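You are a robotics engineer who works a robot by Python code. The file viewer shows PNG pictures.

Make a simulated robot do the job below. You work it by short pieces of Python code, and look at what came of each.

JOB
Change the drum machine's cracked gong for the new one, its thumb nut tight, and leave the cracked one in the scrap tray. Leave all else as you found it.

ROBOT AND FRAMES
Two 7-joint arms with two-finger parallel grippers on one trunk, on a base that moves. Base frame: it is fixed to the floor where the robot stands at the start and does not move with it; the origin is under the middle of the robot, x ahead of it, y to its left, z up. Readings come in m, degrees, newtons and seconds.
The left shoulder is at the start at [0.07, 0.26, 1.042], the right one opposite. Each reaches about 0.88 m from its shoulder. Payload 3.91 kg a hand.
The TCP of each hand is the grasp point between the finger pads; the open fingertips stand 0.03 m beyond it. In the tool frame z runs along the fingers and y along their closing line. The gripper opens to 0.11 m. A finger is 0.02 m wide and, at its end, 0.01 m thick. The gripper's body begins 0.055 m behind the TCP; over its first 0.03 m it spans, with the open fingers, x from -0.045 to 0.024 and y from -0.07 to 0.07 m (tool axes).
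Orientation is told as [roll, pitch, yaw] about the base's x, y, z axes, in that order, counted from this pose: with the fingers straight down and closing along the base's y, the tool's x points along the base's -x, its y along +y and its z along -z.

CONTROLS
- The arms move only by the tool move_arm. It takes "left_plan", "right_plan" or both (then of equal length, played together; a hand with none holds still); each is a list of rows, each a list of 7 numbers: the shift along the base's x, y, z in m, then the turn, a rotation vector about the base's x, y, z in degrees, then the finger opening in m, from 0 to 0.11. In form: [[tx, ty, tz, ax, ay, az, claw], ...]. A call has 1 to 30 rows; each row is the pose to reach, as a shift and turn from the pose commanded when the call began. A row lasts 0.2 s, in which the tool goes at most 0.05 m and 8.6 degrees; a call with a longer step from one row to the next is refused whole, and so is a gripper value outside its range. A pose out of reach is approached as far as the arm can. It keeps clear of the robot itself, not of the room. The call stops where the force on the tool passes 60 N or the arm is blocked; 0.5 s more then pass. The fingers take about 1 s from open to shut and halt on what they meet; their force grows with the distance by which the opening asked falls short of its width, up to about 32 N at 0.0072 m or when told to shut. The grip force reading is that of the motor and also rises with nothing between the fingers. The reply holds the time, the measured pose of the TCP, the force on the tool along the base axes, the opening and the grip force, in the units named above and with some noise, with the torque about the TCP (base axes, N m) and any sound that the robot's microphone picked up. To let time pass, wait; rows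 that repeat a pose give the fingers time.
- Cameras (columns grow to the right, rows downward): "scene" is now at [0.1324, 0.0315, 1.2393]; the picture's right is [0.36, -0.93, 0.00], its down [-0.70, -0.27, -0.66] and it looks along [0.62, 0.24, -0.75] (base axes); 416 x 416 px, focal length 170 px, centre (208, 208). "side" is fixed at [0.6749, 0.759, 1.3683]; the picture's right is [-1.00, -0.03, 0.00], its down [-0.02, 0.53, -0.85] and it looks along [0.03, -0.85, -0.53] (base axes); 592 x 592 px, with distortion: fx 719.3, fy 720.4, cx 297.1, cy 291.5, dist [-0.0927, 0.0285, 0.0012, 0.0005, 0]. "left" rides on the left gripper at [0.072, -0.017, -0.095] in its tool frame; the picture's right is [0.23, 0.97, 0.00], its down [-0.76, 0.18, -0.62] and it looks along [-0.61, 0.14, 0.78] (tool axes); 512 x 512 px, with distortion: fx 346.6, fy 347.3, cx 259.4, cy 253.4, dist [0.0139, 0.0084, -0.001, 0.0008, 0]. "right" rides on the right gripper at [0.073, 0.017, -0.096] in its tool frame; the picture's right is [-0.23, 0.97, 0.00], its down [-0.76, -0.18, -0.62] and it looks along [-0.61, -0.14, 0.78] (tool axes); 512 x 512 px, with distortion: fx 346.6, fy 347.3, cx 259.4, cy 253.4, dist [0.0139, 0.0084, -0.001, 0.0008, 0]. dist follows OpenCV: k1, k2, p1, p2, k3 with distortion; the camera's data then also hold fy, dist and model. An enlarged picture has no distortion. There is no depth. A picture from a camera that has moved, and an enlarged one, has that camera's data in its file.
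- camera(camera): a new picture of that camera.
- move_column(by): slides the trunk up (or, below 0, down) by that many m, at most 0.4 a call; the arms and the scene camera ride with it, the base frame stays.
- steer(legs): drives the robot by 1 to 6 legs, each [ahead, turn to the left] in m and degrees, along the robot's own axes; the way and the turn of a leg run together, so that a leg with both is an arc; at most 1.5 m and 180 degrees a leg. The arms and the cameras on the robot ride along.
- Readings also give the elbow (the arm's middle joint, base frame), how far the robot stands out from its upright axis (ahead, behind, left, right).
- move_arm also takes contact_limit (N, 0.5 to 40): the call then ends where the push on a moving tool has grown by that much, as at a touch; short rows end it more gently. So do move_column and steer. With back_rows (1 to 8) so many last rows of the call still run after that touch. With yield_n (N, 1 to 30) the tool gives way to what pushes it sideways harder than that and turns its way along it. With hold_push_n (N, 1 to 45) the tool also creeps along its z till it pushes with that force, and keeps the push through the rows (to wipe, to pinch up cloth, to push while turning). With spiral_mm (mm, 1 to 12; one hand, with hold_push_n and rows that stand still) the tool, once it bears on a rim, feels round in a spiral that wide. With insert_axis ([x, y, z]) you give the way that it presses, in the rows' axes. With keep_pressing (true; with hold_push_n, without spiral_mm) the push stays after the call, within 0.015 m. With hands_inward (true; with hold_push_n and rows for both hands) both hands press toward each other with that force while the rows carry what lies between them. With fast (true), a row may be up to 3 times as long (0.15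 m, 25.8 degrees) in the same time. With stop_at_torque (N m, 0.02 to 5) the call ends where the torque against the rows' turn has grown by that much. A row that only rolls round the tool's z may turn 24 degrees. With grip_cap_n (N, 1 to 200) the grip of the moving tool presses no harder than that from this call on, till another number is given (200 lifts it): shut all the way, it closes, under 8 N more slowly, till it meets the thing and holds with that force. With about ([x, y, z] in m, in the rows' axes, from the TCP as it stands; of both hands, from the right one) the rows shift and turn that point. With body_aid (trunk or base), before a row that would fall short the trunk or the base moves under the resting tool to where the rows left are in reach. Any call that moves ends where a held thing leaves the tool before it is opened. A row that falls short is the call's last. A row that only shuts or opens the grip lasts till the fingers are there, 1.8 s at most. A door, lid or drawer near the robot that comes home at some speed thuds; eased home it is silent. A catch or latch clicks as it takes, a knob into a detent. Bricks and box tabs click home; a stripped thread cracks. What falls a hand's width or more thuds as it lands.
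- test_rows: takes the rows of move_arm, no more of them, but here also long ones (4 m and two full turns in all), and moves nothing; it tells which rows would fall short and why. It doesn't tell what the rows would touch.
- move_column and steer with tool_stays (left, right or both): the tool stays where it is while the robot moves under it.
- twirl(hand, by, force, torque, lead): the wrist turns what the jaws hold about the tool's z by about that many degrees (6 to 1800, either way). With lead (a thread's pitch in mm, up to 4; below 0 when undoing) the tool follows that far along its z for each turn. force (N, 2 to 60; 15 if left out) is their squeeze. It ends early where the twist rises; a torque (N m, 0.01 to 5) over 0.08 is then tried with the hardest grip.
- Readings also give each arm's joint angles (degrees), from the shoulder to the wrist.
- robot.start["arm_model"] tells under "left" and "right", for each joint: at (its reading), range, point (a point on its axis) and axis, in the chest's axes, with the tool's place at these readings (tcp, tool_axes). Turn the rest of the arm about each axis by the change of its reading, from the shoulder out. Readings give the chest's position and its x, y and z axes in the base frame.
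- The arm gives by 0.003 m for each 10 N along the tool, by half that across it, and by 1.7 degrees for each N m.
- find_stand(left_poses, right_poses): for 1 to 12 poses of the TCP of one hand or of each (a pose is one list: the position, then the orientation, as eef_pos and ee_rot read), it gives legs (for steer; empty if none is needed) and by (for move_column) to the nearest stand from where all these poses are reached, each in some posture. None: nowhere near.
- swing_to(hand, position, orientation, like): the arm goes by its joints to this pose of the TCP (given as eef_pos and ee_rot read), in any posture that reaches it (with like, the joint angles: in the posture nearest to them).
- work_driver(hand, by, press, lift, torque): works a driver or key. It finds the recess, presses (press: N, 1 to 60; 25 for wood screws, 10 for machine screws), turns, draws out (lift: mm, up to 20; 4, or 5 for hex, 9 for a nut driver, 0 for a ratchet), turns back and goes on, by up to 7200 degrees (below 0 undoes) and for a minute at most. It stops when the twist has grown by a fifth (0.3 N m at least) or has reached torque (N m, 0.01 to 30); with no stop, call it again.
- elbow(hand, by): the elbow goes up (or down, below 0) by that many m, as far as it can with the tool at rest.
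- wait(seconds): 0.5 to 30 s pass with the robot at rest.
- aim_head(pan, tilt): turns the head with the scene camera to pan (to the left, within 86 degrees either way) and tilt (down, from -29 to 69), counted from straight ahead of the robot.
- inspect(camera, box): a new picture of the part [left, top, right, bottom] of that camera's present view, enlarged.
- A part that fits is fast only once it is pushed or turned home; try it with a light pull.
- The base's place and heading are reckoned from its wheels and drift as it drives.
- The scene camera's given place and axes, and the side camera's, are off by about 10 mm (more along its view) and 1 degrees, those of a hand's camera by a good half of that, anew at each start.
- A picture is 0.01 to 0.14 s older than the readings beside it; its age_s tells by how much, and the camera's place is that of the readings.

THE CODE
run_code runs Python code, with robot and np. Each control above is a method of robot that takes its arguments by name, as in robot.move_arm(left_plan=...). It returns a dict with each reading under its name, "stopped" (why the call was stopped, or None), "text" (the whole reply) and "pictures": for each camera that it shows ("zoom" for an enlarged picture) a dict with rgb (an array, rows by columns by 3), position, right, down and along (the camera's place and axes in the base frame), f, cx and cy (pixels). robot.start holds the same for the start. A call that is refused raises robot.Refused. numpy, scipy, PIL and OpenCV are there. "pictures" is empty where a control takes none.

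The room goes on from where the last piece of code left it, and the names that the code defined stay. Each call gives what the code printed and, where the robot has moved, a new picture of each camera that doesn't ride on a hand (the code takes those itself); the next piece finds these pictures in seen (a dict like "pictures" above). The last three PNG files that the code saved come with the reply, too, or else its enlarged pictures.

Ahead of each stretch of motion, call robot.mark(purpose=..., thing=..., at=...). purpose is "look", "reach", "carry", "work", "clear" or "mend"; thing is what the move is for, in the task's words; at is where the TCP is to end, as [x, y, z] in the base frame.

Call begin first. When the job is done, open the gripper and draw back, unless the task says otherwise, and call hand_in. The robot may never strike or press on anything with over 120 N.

Request:
begin()

```text
The code runs in /workdir/runs/start0.
time_s: 0.0
left_eef_pos: [0.5446, 0.3225, 1.1035]
left_ee_rot: [0.1, 0.0, 0.0]
left_contact_force: [0.5, -0.5, 0.2]
left_wrist_torque: [0.01, -0.01, -0.01]
left_finger_gap: 0.1099
left_gripper_force: 0.1
left_joint angles: [145.5, 19.3, -141.5, 74.9, -83.6, 55.3, 124.1]
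left_elbow: [0.2955, 0.3686, 1.3268]
right_eef_pos: [0.3676, -0.1183, 1.0913]
right_ee_rot: [0.0, -0.1, 0.0]
right_contact_force: [0.1, -0.4, 0.7]
right_wrist_torque: [-0.03, 0.02, 0.02]
right_finger_gap: 0.1101
right_gripper_force: 0.1
right_joint angles: [140.3, 20.2, -89.8, 115.6, -83.6, 50.1, -171.6]
right_elbow: [0.3034, -0.3617, 1.3236]
trunk travel left (down, up): [-0.552, 0.388]
robot x, y, heading: [-0.0004, -0.0013, -0.2]
stands out: [0.598, 0.284, 0.448, 0.418]
chest position: [0.001, 0.0013, 1.0415]
chest axes: [[1.0, 0.0, -0.0002], [0.0, 1.0, -0.0001], [0.0002, 0.0001, 1.0]]
head pan, tilt: [20.9, 48.8]
at 0 s; pictures: scene, side
```

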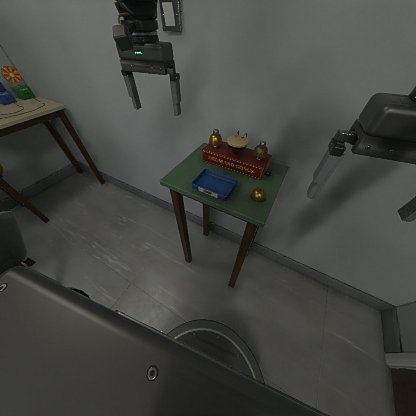

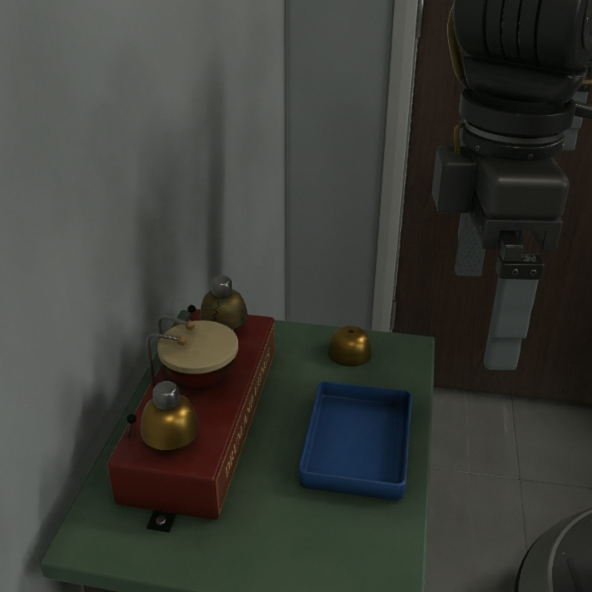

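```python
import pprint
for k,v in robot.start.items():
    if k not in ('pictures','text'): print(k, v)
for k,p in robot.start['pictures'].items():
    print(k, {a:b for a,b in p.items() if a!='rgb'})
r=robot.inspect(camera='side', box=[170,260,280,370])
r2=robot.inspect(camera='side', box=[110,360,230,480])
r3=robot.inspect(camera='scene', box=[190,115,290,215])
from PIL import Image
for i,x in enumerate([r,r2,r3]):
    Image.fromarray(x['pictures']['zoom']['rgb']).save(f'z{i}.png')
    print({a:b for a,b in x['pictures']['zoom'].items() if a!='rgb'}, x['pictures']['zoom']['rgb'].shape)
```

```text
stopped None
time_s 0.0
left_eef_pos [0.5446, 0.3225, 1.1035]
left_ee_rot [0.1, 0.0, 0.0]
left_contact_force [0.5, -0.5, 0.2]
left_wrist_torque [0.01, -0.01, -0.01]
left_finger_gap 0.1099
left_gripper_force 0.1
left_joint angles [145.5, 19.3, -141.5, 74.9, -83.6, 55.3, 124.1]
left_elbow [0.2955, 0.3686, 1.3268]
right_eef_pos [0.3676, -0.1183, 1.0913]
right_ee_rot [0.0, -0.1, 0.0]
right_contact_force [0.1, -0.4, 0.7]
right_wrist_torque [-0.03, 0.02, 0.02]
right_finger_gap 0.1101
right_gripper_force 0.1
right_joint angles [140.3, 20.2, -89.8, 115.6, -83.6, 50.1, -171.6]
right_elbow [0.3034, -0.3617, 1.3236]
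trunk travel left (down, up) [-0.552, 0.388]
robot x, y, heading [-0.0004, -0.0013, -0.2]
stands out [0.598, 0.284, 0.448, 0.418]
chest position [0.001, 0.0013, 1.0415]
chest axes [[1.0, 0.0, -0.0002], [0.0, 1.0, -0.0001], [0.0002, 0.0001, 1.0]]
head pan, tilt [20.9, 48.8]
arm_model {'left': {'at': [145.46, 19.26, -141.5, 74.92, -83.65, 55.31, 124.08], 'range': [[-66.0, 170.0], [-23.0, 147.0], [-147.0, 147.0], [2.0, 144.0], [-84.0, 84.0], [-115.0, 115.0], [-172.0, 172.0]], 'point': [[0.0698, 0.1877, 0.0001], [0.0698, 0.2601, 0.0001], [0.1306, 0.2975, 0.0884], [0.2959, 0.3667, 0.2859], [0.5087, 0.2695, 0.2968], [0.5444, 0.3223, 0.2527], [0.5444, 0.3223, 0.1977]], 'axis': [[0.0, -1.0, -0.0001], [-0.8238, 0.0, 0.5669], [-0.5352, -0.3298, -0.7777], [0.3665, 0.7389, -0.5655], [-0.3188, -0.4713, -0.8223], [-0.8282, 0.5604, -0.0001], [-0.0002, 0.0, 1.0]], 'slides': [False, False, False, False, False, False, False], 'tcp': [0.5444, 0.3223, 0.0627], 'tool_axes': [[-1.0, 0.0001, -0.0002], [0.0001, 1.0, 0.0], [0.0002, 0.0, -1.0]]}, 'right': {'at': [140.31, 20.19, -89.84, 115.57, -83.65, 50.08, -171.59], 'range': [[-66.0, 170.0], [-23.0, 147.0], [-147.0, 147.0], [2.0, 144.0], [-84.0, 84.0], [-115.0, 115.0], [-172.0, 172.0]], 'point': [[0.0698, -0.1878, 0.0001], [0.0698, -0.2602, 0.0001], [0.1379, -0.2994, 0.0821], [0.3034, -0.3617, 0.2817], [0.3087, -0.1278, 0.2891], [0.3675, -0.119, 0.2394], [0.3675, -0.119, 0.1844]], 'axis': [[0.0, -1.0, -0.0001], [0.7696, 0.0, -0.6385], [0.5992, -0.3452, 0.7223], [-0.7703, -0.0027, 0.6377], [0.6347, 0.0936, 0.767], [-0.1466, 0.9892, 0.0005], [0.0001, 0.0006, -1.0]], 'slides': [False, False, False, False, False, False, False], 'tcp': [0.3675, -0.1189, 0.0494], 'tool_axes': [[-1.0, -0.0004, -0.0001], [-0.0004, 1.0, 0.0006], [0.0001, 0.0006, -1.0]]}}
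scene {'position': array([0.1324, 0.0315, 1.2393]), 'right': array([ 0.3567, -0.9342,  0.    ]), 'down': array([-0.7026, -0.2682, -0.6591]), 'along': array([ 0.6158,  0.2351, -0.752 ]), 'f': 170.0, 'cx': 208.0, 'cy': 208.0, 'age_s': 0.019}
right {'position': array([ 0.2948, -0.1016,  1.1871]), 'right': array([0.2285, 0.9735, 0.0012]), 'down': array([ 0.7616, -0.1795,  0.6226]), 'along': array([ 0.6064, -0.1413, -0.7825]), 'f': 346.6, 'cx': 259.4, 'cy': 253.4, 'fy': 347.3, 'dist': array([ 0.0139,  0.0084, -0.001 ,  0.0008,  0.    ]), 'model': 'radial', 'age_s': 0.028}
left {'position': array([0.473 , 0.3055, 1.1995]), 'right': array([-2.262e-01,  9.741e-01, -5.000e-04]), 'down': array([0.7608, 0.177 , 0.6243]), 'along': array([ 0.6082,  0.1408, -0.7812]), 'f': 346.6, 'cx': 259.4, 'cy': 253.4, 'fy': 347.3, 'dist': array([ 0.0139,  0.0084, -0.001 ,  0.0008,  0.    ]), 'model': 'radial', 'age_s': 0.029}
side {'position': array([0.6749, 0.759 , 1.3683]), 'right': array([-0.9994, -0.0335,  0.    ]), 'down': array([-0.0179,  0.5335, -0.8456]), 'along': array([ 0.0284, -0.8451, -0.5338]), 'f': 719.3, 'cx': 297.1, 'cy': 291.5, 'fy': 720.4, 'dist': array([-0.0927,  0.0285,  0.0012,  0.0005,  0.    ]), 'model': 'radial', 'age_s': 0.115}
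{'position': array([0.6749, 0.759 , 1.3683]), 'right': array([-0.9994, -0.0335,  0.    ]), 'down': array([-0.0179,  0.5335, -0.8456]), 'along': array([ 0.0284, -0.8451, -0.5338]), 'f': 3854.3, 'cx': 683.5, 'cy': 169.8, 'age_s': 0.115} (592, 592, 3)
{'position': array([0.6749, 0.759 , 1.3683]), 'right': array([-0.9994, -0.0335,  0.    ]), 'down': array([-0.0179,  0.5335, -0.8456]), 'along': array([ 0.0284, -0.8451, -0.5338]), 'f': 3485.7, 'cx': 917.7, 'cy': -331.4, 'age_s': 0.115} (592, 592, 3)
{'position': array([0.1324, 0.0315, 1.2393]), 'right': array([ 0.3567, -0.9342,  0.    ]), 'down': array([-0.7026, -0.2682, -0.6591]), 'along': array([ 0.6158,  0.2351, -0.752 ]), 'f': 707.4, 'cx': 74.9, 'cy': 386.9, 'age_s': 0.019} (416, 416, 3)
at 0 s; pictures: z0.png, z1.png, z2.png
```

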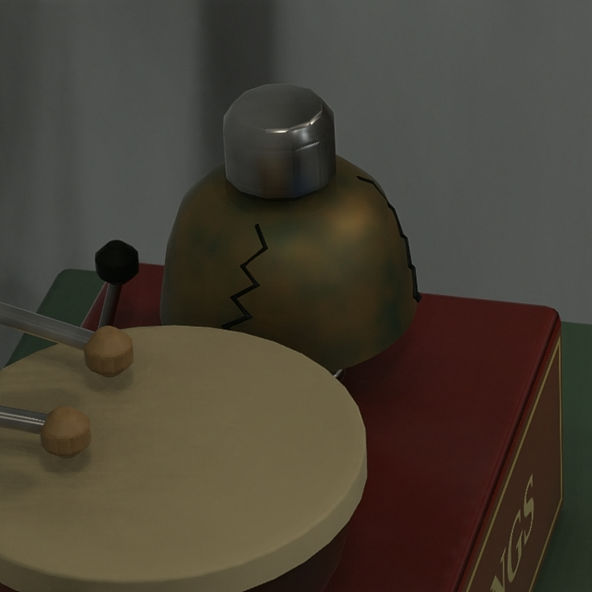

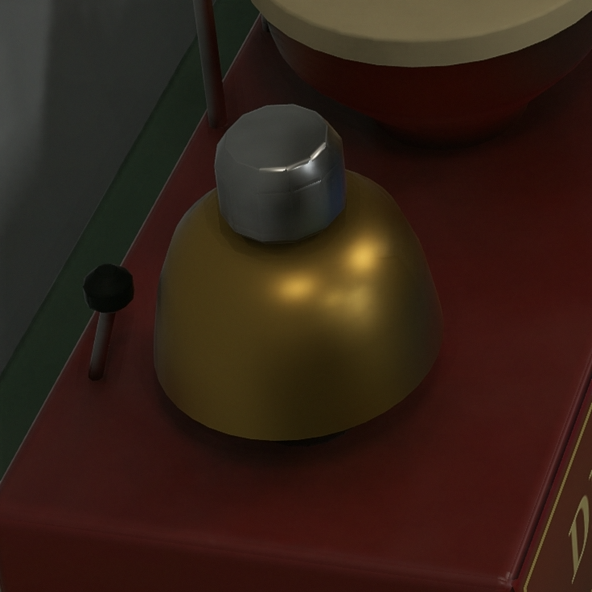

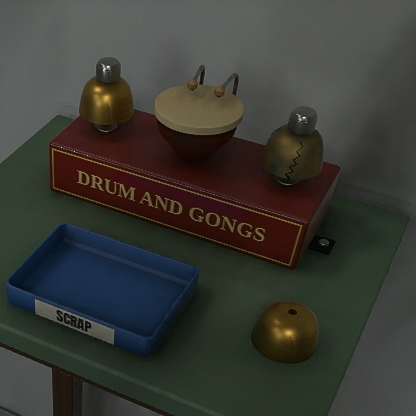

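```python
import cv2
from PIL import Image
def save(p,name,scale=1):
    im=Image.fromarray(p['rgb'])
    if scale!=1: im=im.resize((int(im.width*scale),int(im.height*scale)),Image.LANCZOS)
    im.save(name)
def ray(p,u,v):
    f=p['f']; fy=p.get('fy',f)
    if 'dist' in p:
        K=np.array([[f,0,p['cx']],[0,fy,p['cy']],[0,0,1.]])
        x,y=cv2.undistortPoints(np.array([[[u,v]]],float),K,np.array(p['dist'],float))[0,0]
    else:
        x,y=(u-p['cx'])/f,(v-p['cy'])/fy
    d=x*np.array(p['right'])+y*np.array(p['down'])+np.array(p['along'])
    return np.array(p['position'],float), d/np.linalg.norm(d)
def proj(p,X):
    X=np.atleast_2d(np.array(X,float))-np.array(p['position'])
    c=np.stack([X@np.array(p['right']),X@np.array(p['down']),X@np.array(p['along'])],1)
    f=p['f']; fy=p.get('fy',f)
    K=np.array([[f,0,p['cx']],[0,fy,p['cy']],[0,0,1.]])
    uv,_=cv2.projectPoints(c,np.zeros(3),np.zeros(3),K,np.array(p.get('dist',np.zeros(5)),float))
    return uv[:,0,:]
def tri(*rays):
    A=np.zeros((3,3));b=np.zeros(3)
    for o,d in rays:
        M=np.eye(3)-np.outer(d,d);A+=M;b+=M@o
    X=np.linalg.solve(A,b)
    return X,[float(np.linalg.norm(np.cross(X-o,d))) for o,d in rays]
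def onz(p,u,v,z):
    o,d=ray(p,u,v); return o+d*(z-o[2])/d[2]
zs_crack=r['pictures']['zoom']; zs_good=r2['pictures']['zoom']; zh=r3['pictures']['zoom']
zs_new=robot.inspect(camera='side', box=[300,295,400,395])['pictures']['zoom']
save(zs_new,'a.png')
pl=robot.camera(camera='left')['pictures']['left']; pr=robot.camera(camera='right')['pictures']['right']
save(pl,'b.png',1.5); save(pr,'c.png',1.5)
print('crack nut top',tri(ray(zs_crack,279,108),ray(zh,304,113)))
print('good nut top',tri(ray(zs_good,279,137),ray(zh,108,62)))
```

```text
crack nut top (array([0.78308152, 0.05125014, 0.9259122 ]), [0.008710917854685406, 0.00871091785468535])
good nut top (array([0.81063484, 0.24934802, 0.92854587]), [0.008614400075046472, 0.008614400075046432])
at 0 s; pictures: a.png, b.png, c.png
```

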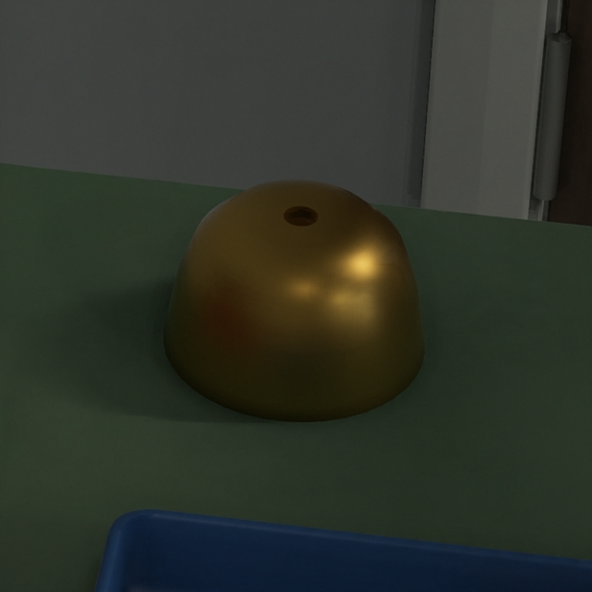

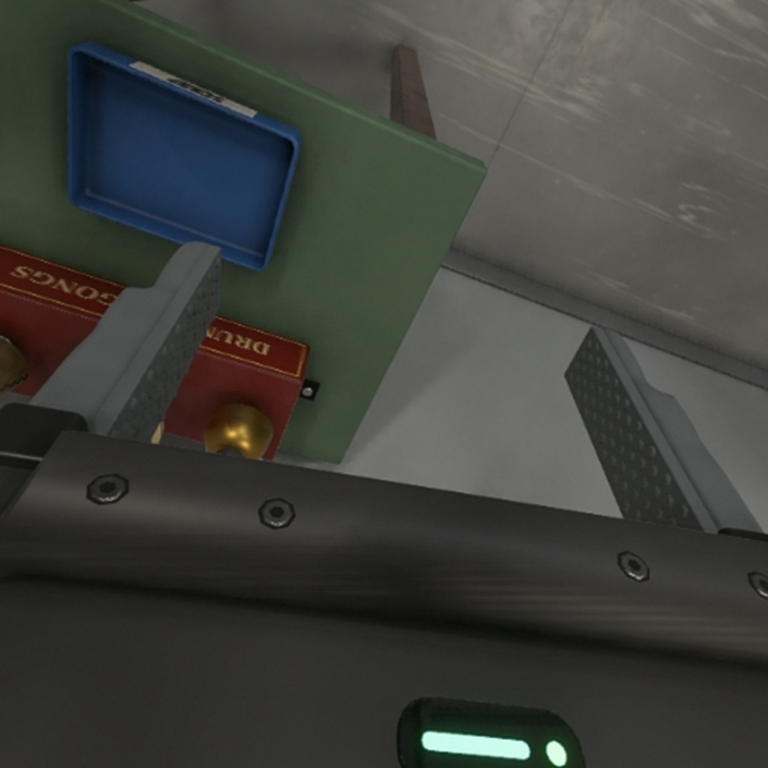

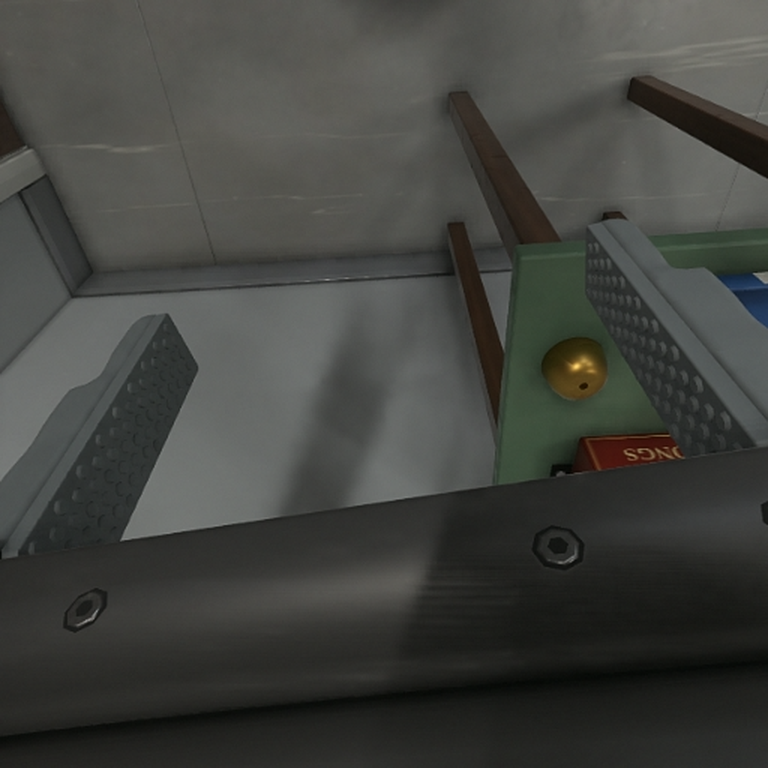

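```python
Z={}
def zoom(cam,box,name,scale=1):
    p=robot.inspect(camera=cam,box=box)['pictures']['zoom']; Z[name]=p; save(p,name+'.png',scale); return p
zoom('left',[0,0,340,340],'L1',2)
zoom('right',[320,140,512,332],'R1',2)
zoom('scene',[155,115,295,255],'H1',2.5)
```

```text
at 0 s; pictures: L1.png, R1.png, H1.png
```

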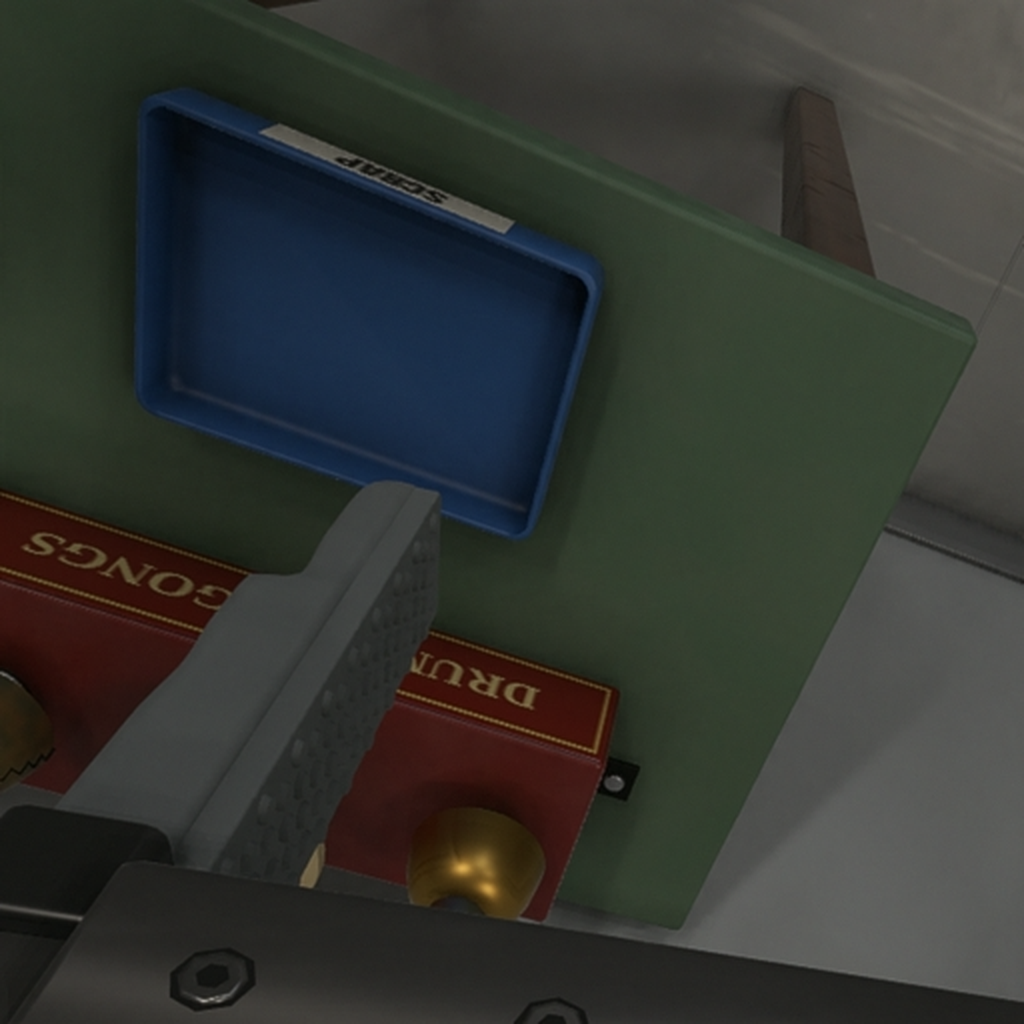

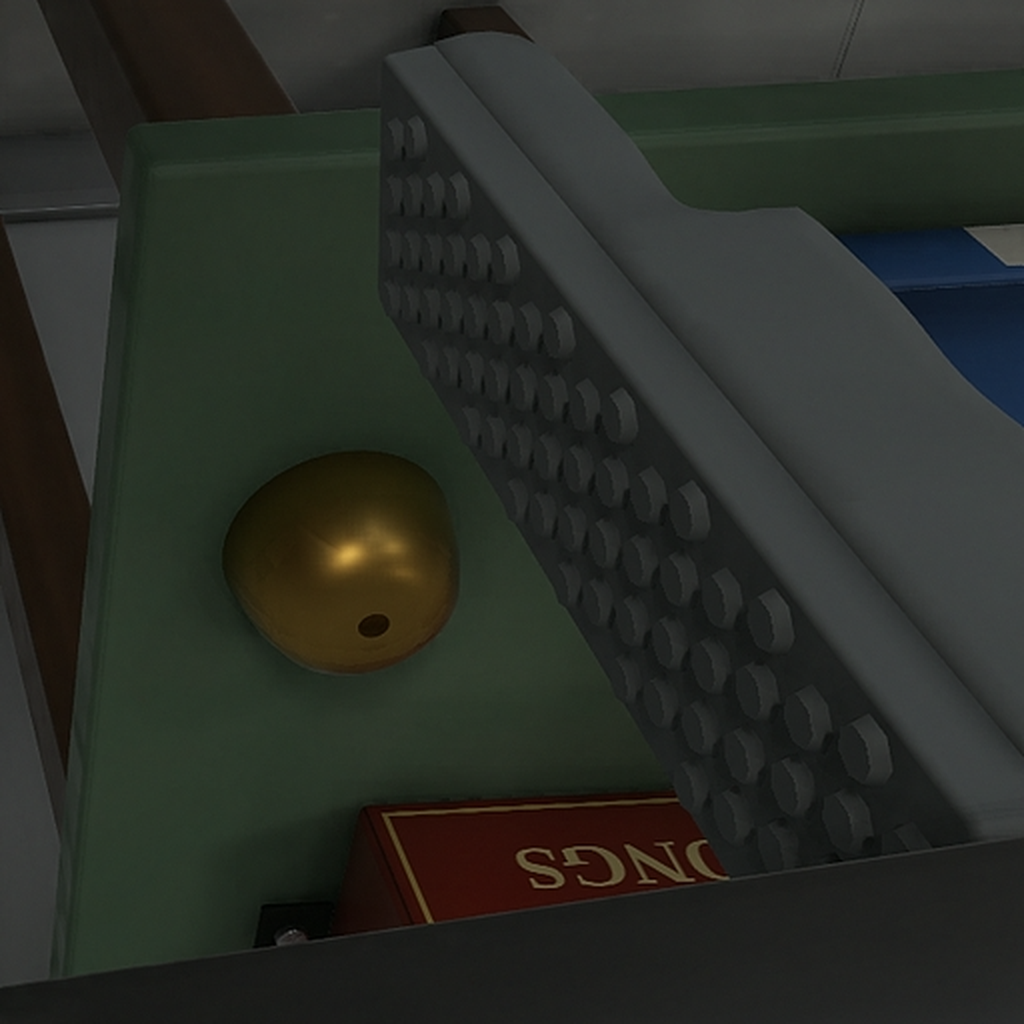

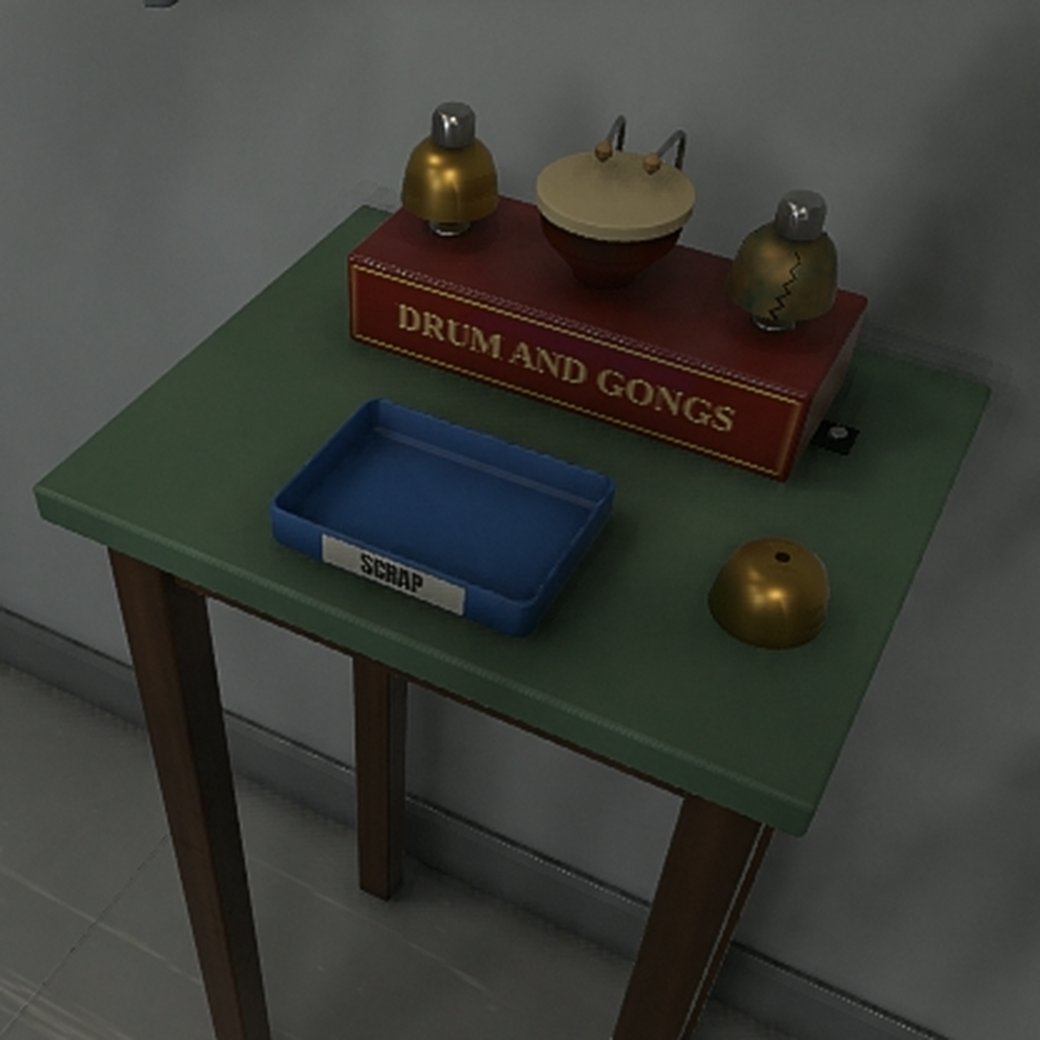

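```python
zoom('side',[30,262,360,592],'S1',2)
zoom('side',[260,290,460,510],'S2',2)
zoom('side',[420,200,600-8,380-8],'S3',2)
```

```text
at 0 s; pictures: S1.png, S2.png, S3.png
```

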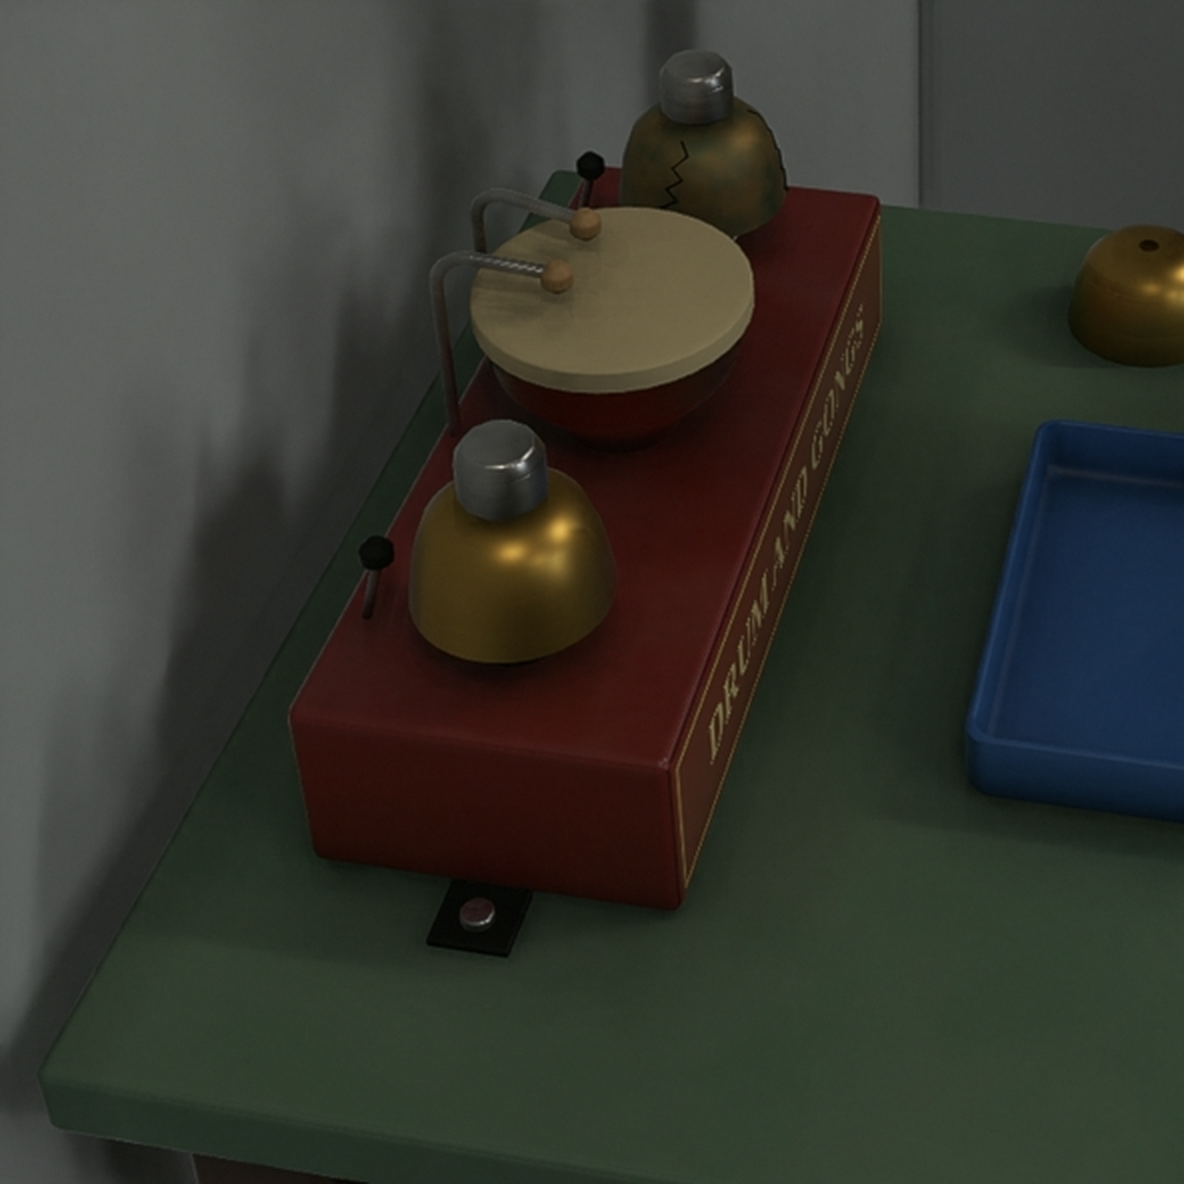

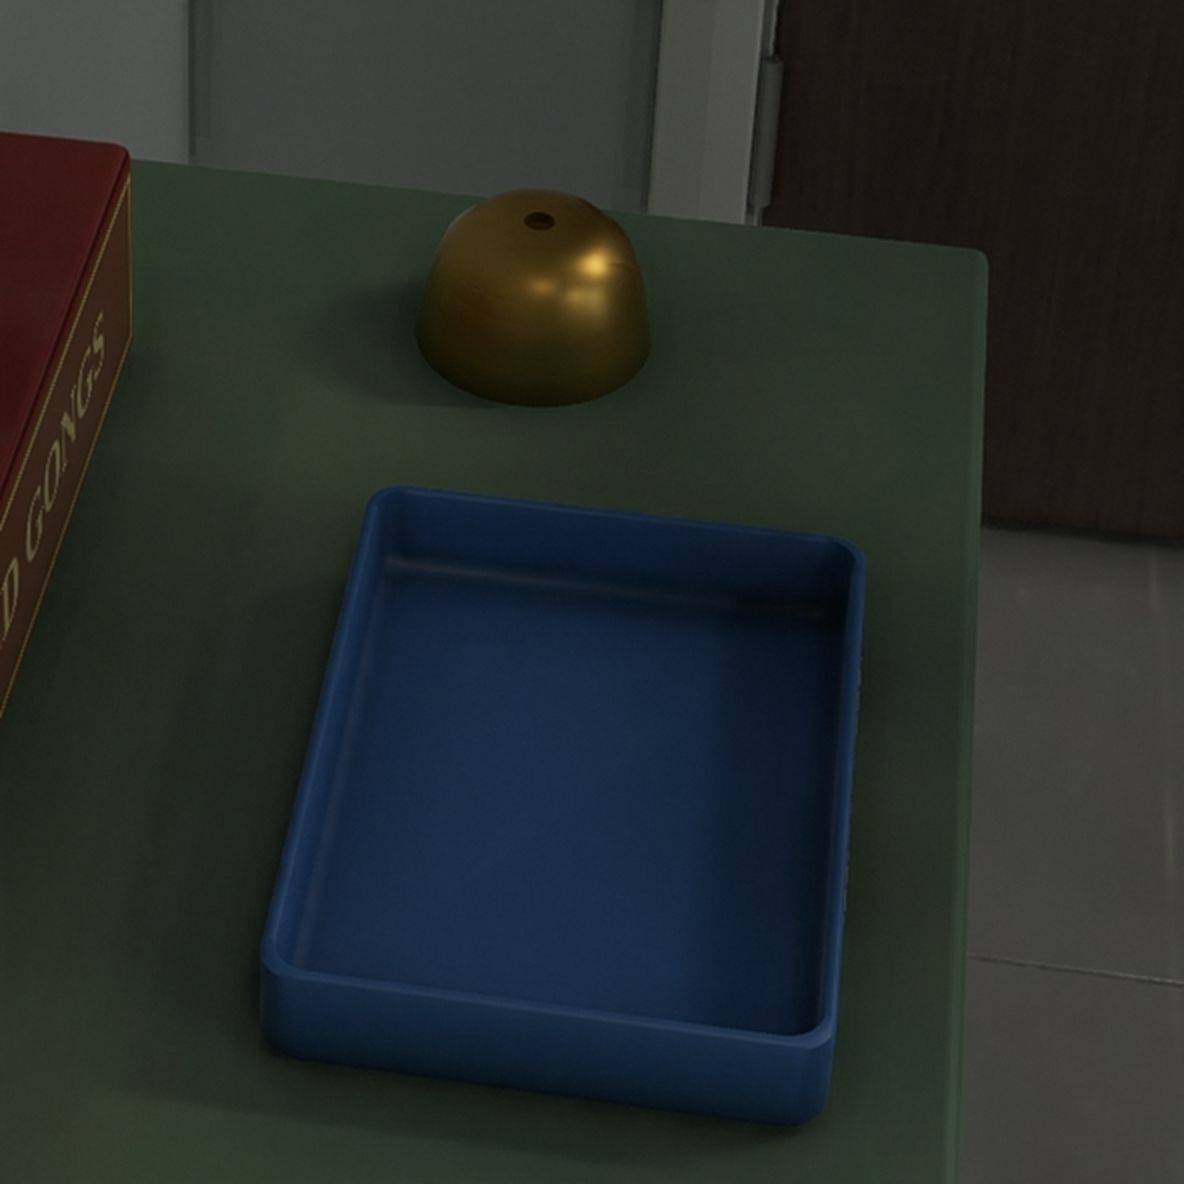

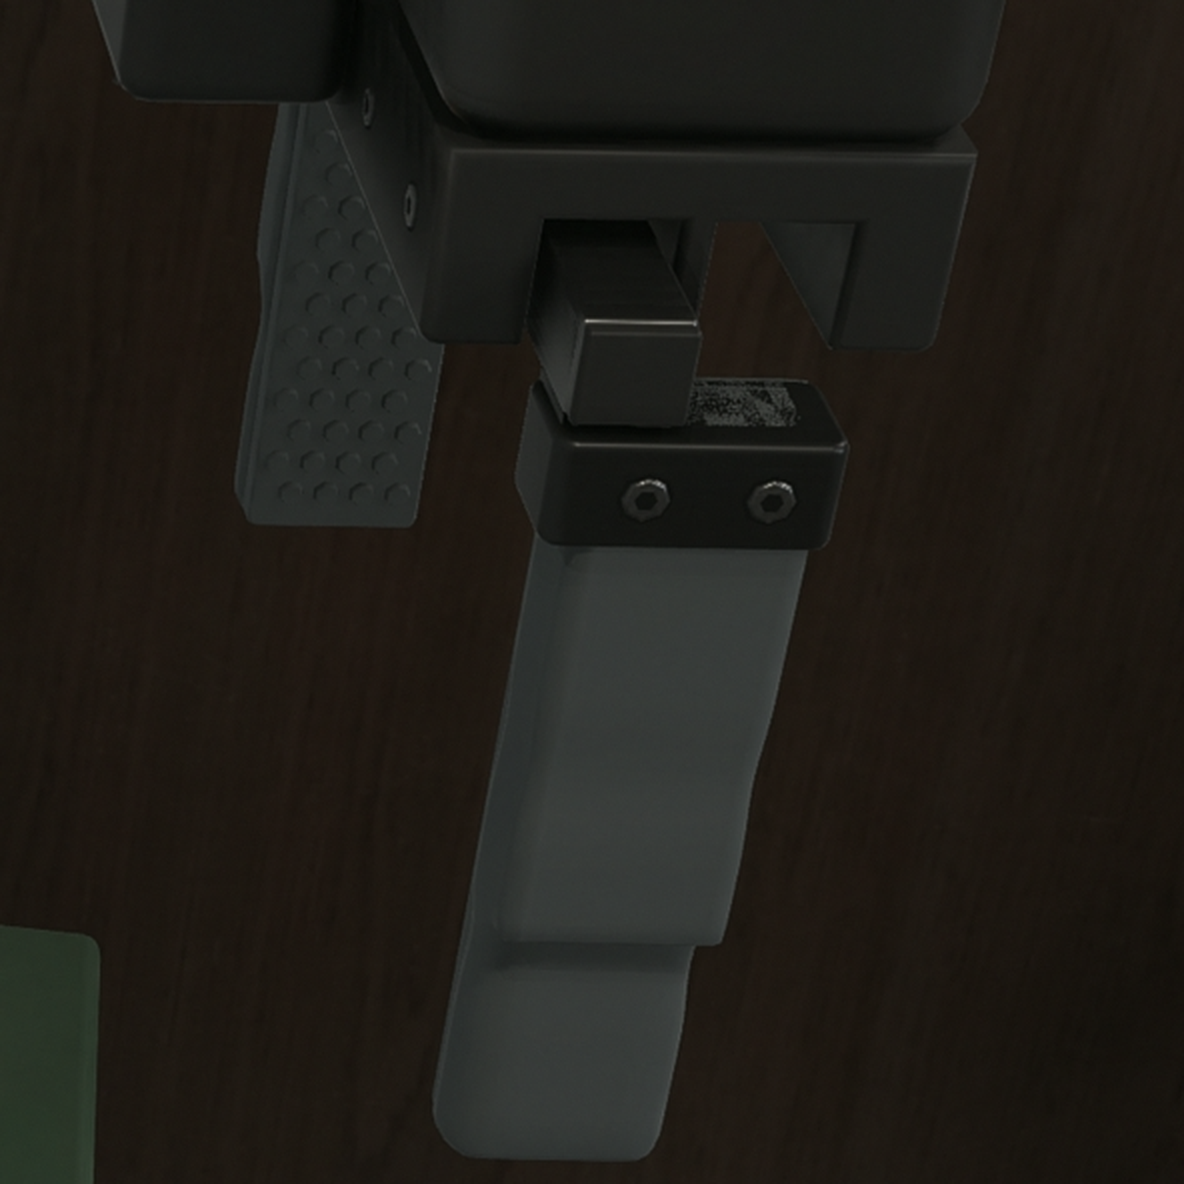

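```python
from scipy.optimize import least_squares
from scipy.spatial.transform import Rotation as Rot
Z['Sc']=zs_crack; Z['Sg']=zs_good; Z['H0']=zh
sc={'L1':2,'R1':2,'H1':2.5,'S1':2,'S2':2,'S3':2,'Sc':1,'Sg':1,'H0':1}
obs={
'hole':[('R1',373,625),('H1',782,557),('S2',539,220)],
'fLT':[('L1',597,752),('H1',353,265),('S1',678,767)],
'fLB':[('L1',611,690),('H1',355,337),('S1',685,888)],
'fRB':[('R1',384,814),('H1',783,472),('S1',880,322)],
'fRT':[('H1',802,401),('S1',878,217)],
'scrL':[('L1',615,783),('S1',477,911)],
'scrR':[('H1',838,432),('R1',291,937)],
'tNL':[('L1',973,340),('H1',36,490)],
'tFL':[('L1',682,927),('H1',362,207),('S1',42,1075)],
'tNR':[('R1',140,168),('H1',812,808),('S2',985,255)],
'tFR':[('H1',990,385),('S1',555,172)],
'lTL':[('H1',323,535),('L1',507,233)],
'lTR':[('H1',465,588),('L1',260,133)],
'lBL':[('H1',323,561),('L1',515,223)],
'lBR':[('H1',464,614),('L1',277,124),('R1',964,228)],
'ballL':[('S1',557,276),('H1',603,152)],
'ballR':[('S1',586,224),('H1',652,163)],
'nutC':[('Sc',279,108),('H0',304,113)],
'nutG':[('Sg',279,137),('H0',108,62)],
'trNL':[('S2',826,1040),('H1',275,505),('L1',598,277)],
'trNR':[('S2',856,546),('H1',532,602),('L1',146,104)],
'trFL':[('S2',272,965),('H1',373,401),('L1',524,535)],
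'trFR':[('S2',380,494),('H1',611,477),('L1',146,405)],
}
fixed=[(('S3',331,527),[0.5446,0.2675,1.0735]),(('S3',555,1160),[0.5446,0.3875,1.0735])]
cams='LRHS'
def corr(p,c):
    R=Rot.from_rotvec(c[3:]).as_matrix()
    q=dict(p); q['position']=np.array(p['position'])+c[:3]
    for k in('right','down','along'): q[k]=R@np.array(p[k])
    return q
names=list(obs)
X0=[tri(*[ray(Z[n],(u+.5)/sc[n]-.5,(v+.5)/sc[n]-.5) for n,u,v in obs[k]])[0] for k in names]
def res(x):
    C={c:x[6*i:6*i+6] for i,c in enumerate(cams)}; P=x[24:].reshape(-1,3); out=[]
    def e(n,u,v,X,s):
        q=corr(Z[n],C[n[0]]); o,d=ray(q,(u+.5)/sc[n]-.5,(v+.5)/sc[n]-.5); return np.cross(X-o,d)/s
    for k,X in zip(names,P):
        for n,u,v in obs[k]: out+=list(e(n,u,v,X,0.002 if k[0]=='t' else 0.0008))
    for (n,u,v),X in fixed: out+=list(e(n,u,v,np.array(X),0.0015))
    for c in cams:
        s=0.6 if c in'LR' else 1
        out+=list(C[c][:3]/(0.007*s))+list(C[c][3:]/np.radians(0.7*s))
    d=dict(zip(names,P))
    for a,b in[('tNL','tFL'),('tNL','tNR'),('tNR','tFR'),('fLT','fRT'),('fLB','fRB'),('nutC','nutG'),('scrL','scrR')]: out.append((d[a][2]-d[b][2])/0.001)
    out+=list((d['fLT']-d['fLB'])[:2]/0.001)+list((d['fRT']-d['fRB'])[:2]/0.001)
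    return np.array(out)
s=least_squares(res,np.r_[np.zeros(24),np.ravel(X0)])
C0={c:s.x[6*i:6*i+6] for i,c in enumerate(cams)}
PT=dict(zip(names,s.x[24:].reshape(-1,3)))
cov=np.linalg.inv(s.jac.T@s.jac); sd=np.sqrt(np.diag(cov))[24:].reshape(-1,3)
np.set_printoptions(precision=4,suppress=True)
print(s.cost,len(s.fun))
for c in cams: print(c,C0[c][:3],np.degrees(C0[c][3:]))
for k,e in zip(names,sd): print(k,PT[k],e)
```

```text
17.022324885666862 212
L [-0.0048 -0.0062  0.0061] [-0.4485  0.0692 -0.3198]
R [ 0.0025  0.0035 -0.0012] [ 0.1125 -0.1475  0.2198]
H [ 0.0015 -0.0038  0.0065] [-0.3843  0.1531 -0.6724]
S [-0.0055  0.0021 -0.0024] [-0.109   0.2245 -0.3014]
hole [0.6194 0.0047 0.8306] [0.0028 0.0034 0.0032]
fLT [0.758  0.2812 0.8503] [0.0028 0.0029 0.0031]
fLB [0.7583 0.2811 0.8024] [0.0029 0.0029 0.0034]
fRB [0.7187 0.0152 0.8025] [0.0032 0.0035 0.0035]
fRT [0.7186 0.0154 0.8497] [0.0031 0.0035 0.0032]
scrL [0.8159 0.2896 0.8003] [0.0033 0.0031 0.0038]
scrR [ 0.7704 -0.0106  0.8   ] [0.0044 0.0037 0.0039]
tNL [0.5724 0.3954 0.7936] [0.003  0.0033 0.0039]
tFL [0.9219 0.3406 0.7935] [0.0046 0.0035 0.004 ]
tNR [ 0.5032 -0.0358  0.7938] [0.0029 0.0037 0.0039]
tFR [ 0.8576 -0.0908  0.7939] [0.005  0.0048 0.004 ]
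lTL [0.569  0.2241 0.817 ] [0.0024 0.0027 0.0035]
lTR [0.5568 0.145  0.818 ] [0.0025 0.0029 0.0034]
lBL [0.569  0.2239 0.7997] [0.0025 0.0028 0.0036]
lBR [0.5563 0.1444 0.8013] [0.0025 0.0029 0.0035]
ballL [0.8061 0.1521 0.9193] [0.0031 0.0032 0.0029]
ballR [0.8019 0.1243 0.9196] [0.0031 0.0033 0.0029]
nutC [0.7765 0.0411 0.9263] [0.0031 0.0035 0.0029]
nutG [0.8069 0.2387 0.9267] [0.0029 0.0031 0.0028]
trNL [0.5751 0.2547 0.822 ] [0.0025 0.0029 0.0035]
trNR [0.5549 0.1119 0.8219] [0.0026 0.0033 0.0036]
trFL [0.6782 0.2384 0.8206] [0.0028 0.003  0.0037]
trFR [0.6572 0.0982 0.8221] [0.0029 0.0034 0.0037]
at 0 s; pictures: none, as the robot has not moved
```

```python
prc=corr(pr,C0['R']); plc=corr(pl,C0['L'])
print('wall foot',onz(prc,300/1.5,259/1.5,0),onz(prc,100/1.5,272/1.5,0),onz(prc,440/1.5,254/1.5,0))
print('wall foot L',onz(plc,460/1.5,252/1.5,0),onz(plc,760/1.5,366/1.5,0))
H1=corr(Z['H1'],C0['H'])
print('legs',onz(H1,388/2.5,900/2.5,0))
sc0=corr(robot.start['pictures']['scene'],C0['H'])
print('legs',onz(sc0,189,262,0),onz(sc0,232,287,0))
print('base front',[onz(sc0,u,v,0.25) for u,v in [(200,320),(230,330),(255,355)]])
yaw=-8.6
for L,Rr in [([[0.7765,0.041,0.905,0,0,yaw],[0.7765,0.041,0.99,0,0,yaw],[0.619,0.005,0.83,0,0,yaw],[0.616,0.176,0.83,0,0,yaw]],[[0.7765,0.041,0.942,0,0,yaw],[0.7765,0.041,0.99,0,0,yaw]])]:
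    print(robot.find_stand(left_poses=L,right_poses=Rr)['text'])
    print(robot.find_stand(left_poses=Rr,right_poses=L)['text'])
AM=robot.start['arm_model']
def fk(hand,q):
    m=AM[hand]; T=np.eye(4); pts=[]
    for i in range(7):
        a=np.array(m['axis'][i]); a/=np.linalg.norm(a); p=np.array(m['point'][i])
        pts.append((T@np.r_[p,1])[:3])
        R=Rot.from_rotvec(a*np.radians(q[i]-m['at'][i])).as_matrix()
        Ti=np.eye(4); Ti[:3,:3]=R; Ti[:3,3]=p-R@p; T=T@Ti
    return (T@np.r_[m['tcp'],1])[:3], T[:3,:3]@np.array(m['tool_axes']).T, pts
R0=np.diag([-1.,1,-1])
def Rtool(rpy): return Rot.from_euler('xyz',rpy,degrees=True).as_matrix()@R0
def ik(hand,pos,rpy,chest,q0):
    m=AM[hand]; lo,hi=np.array(m['range']).T; Rt=Rtool(rpy); q0=np.clip(q0,lo+.01,hi-.01)
    def f(q):
        p,R,_=fk(hand,q); return np.r_[(p+chest-pos)*1000,Rot.from_matrix(R@Rt.T).as_rotvec()*300,(q-q0)*0.003]
    s=least_squares(f,q0,bounds=(lo,hi)); return s.x,np.abs(s.fun[:6]).max()
for dx in (0.12,0.16,0.2):
  for hand in('left','right'):
    for P in ([0.7765,0.041,0.942],[0.619,0.005,0.83],[0.616,0.176,0.83]):
        q,e=ik(hand,np.array(P),[0,0,yaw],np.array([dx,0,1.0415]),np.array(AM[hand]['at']))
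        print(dx,hand,P,q.round(0),round(e,2))
```

```text
wall foot [ 0.8014 -0.4347  0.    ] [ 0.7236 -0.9304  0.    ] [ 0.8664 -0.0972  0.    ]
wall foot L [0.9713 0.5829 0.    ] [1.1155 1.52   0.    ]
legs [0.8517 0.292  0.    ]
legs [0.5902 0.3426 0.    ] [ 0.5297 -0.0106  0.    ]
base front [array([0.2463, 0.1055, 0.25  ]), array([ 0.2587, -0.0441,  0.25  ]), array([ 0.2095, -0.1723,  0.25  ])]
legs: [[0.0, 36.9], [0.375, 0.0], [0.0, -66.9]]
by: 0.1
legs: [[0.0, 18.4], [0.2372, 0.0], [0.0, -18.4]]
by: 0.1
0.12 left [0.7765, 0.041, 0.942] [ 117.  -17. -147.   41.  -62.   65.  143.] 0.0
0.12 left [0.619, 0.005, 0.83] [ 106.    0. -103.   91.  -76.   16.  172.] 0.0
0.12 left [0.616, 0.176, 0.83] [ 119.   20. -125.  111.  -58.   17.  168.] 0.0
0.12 right [0.7765, 0.041, 0.942] [ 122.  -20. -147.   50.  -38.   62. -172.] 18.3
0.12 right [0.619, 0.005, 0.83] [ 110.   -2. -109.   91.  -70.   19. -168.] 0.0
0.12 right [0.616, 0.176, 0.83] [ 106.  -23. -105.   64.  -73.   22. -172.] 20.69
0.16 left [0.7765, 0.041, 0.942] [ 120.   -9. -128.   57.  -71.   48.  145.] 0.0
0.16 left [0.619, 0.005, 0.83] [101.   1. -95.  94. -84.  13. 172.] 14.94
0.16 left [0.616, 0.176, 0.83] [103.  28. -97. 118. -84.  10. 172.] 0.43
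0.16 right [0.7765, 0.041, 0.942] [ 124.  -22. -147.   53.  -39.   64. -172.] 0.29
0.16 right [0.619, 0.005, 0.83] [ 110.   -1. -106.  100.  -70.   16. -160.] 0.0
0.16 right [0.616, 0.176, 0.83] [ 102.  -23.  -96.   68.  -81.   14. -170.] 15.72
0.2 left [0.7765, 0.041, 0.942] [ 123.   -3. -120.   73.  -70.   40.  155.] 0.0
0.2 left [0.619, 0.005, 0.83] [101.   1. -95.  97. -84.  14. 172.] 34.32
0.2 left [0.616, 0.176, 0.83] [102.  30. -95. 123. -84.  11. 172.] 16.78
0.2 right [0.7765, 0.041, 0.942] [ 128.  -17. -136.   65.  -47.   55. -172.] 0.0
0.2 right [0.619, 0.005, 0.83] [ 109.   -1. -103.  109.  -71.   14. -152.] 0.0
0.2 right [0.616, 0.176, 0.83] [ 103.  -23.  -94.   76.  -81.   13. -162.] 13.13
at 0 s; pictures: scene, side
```

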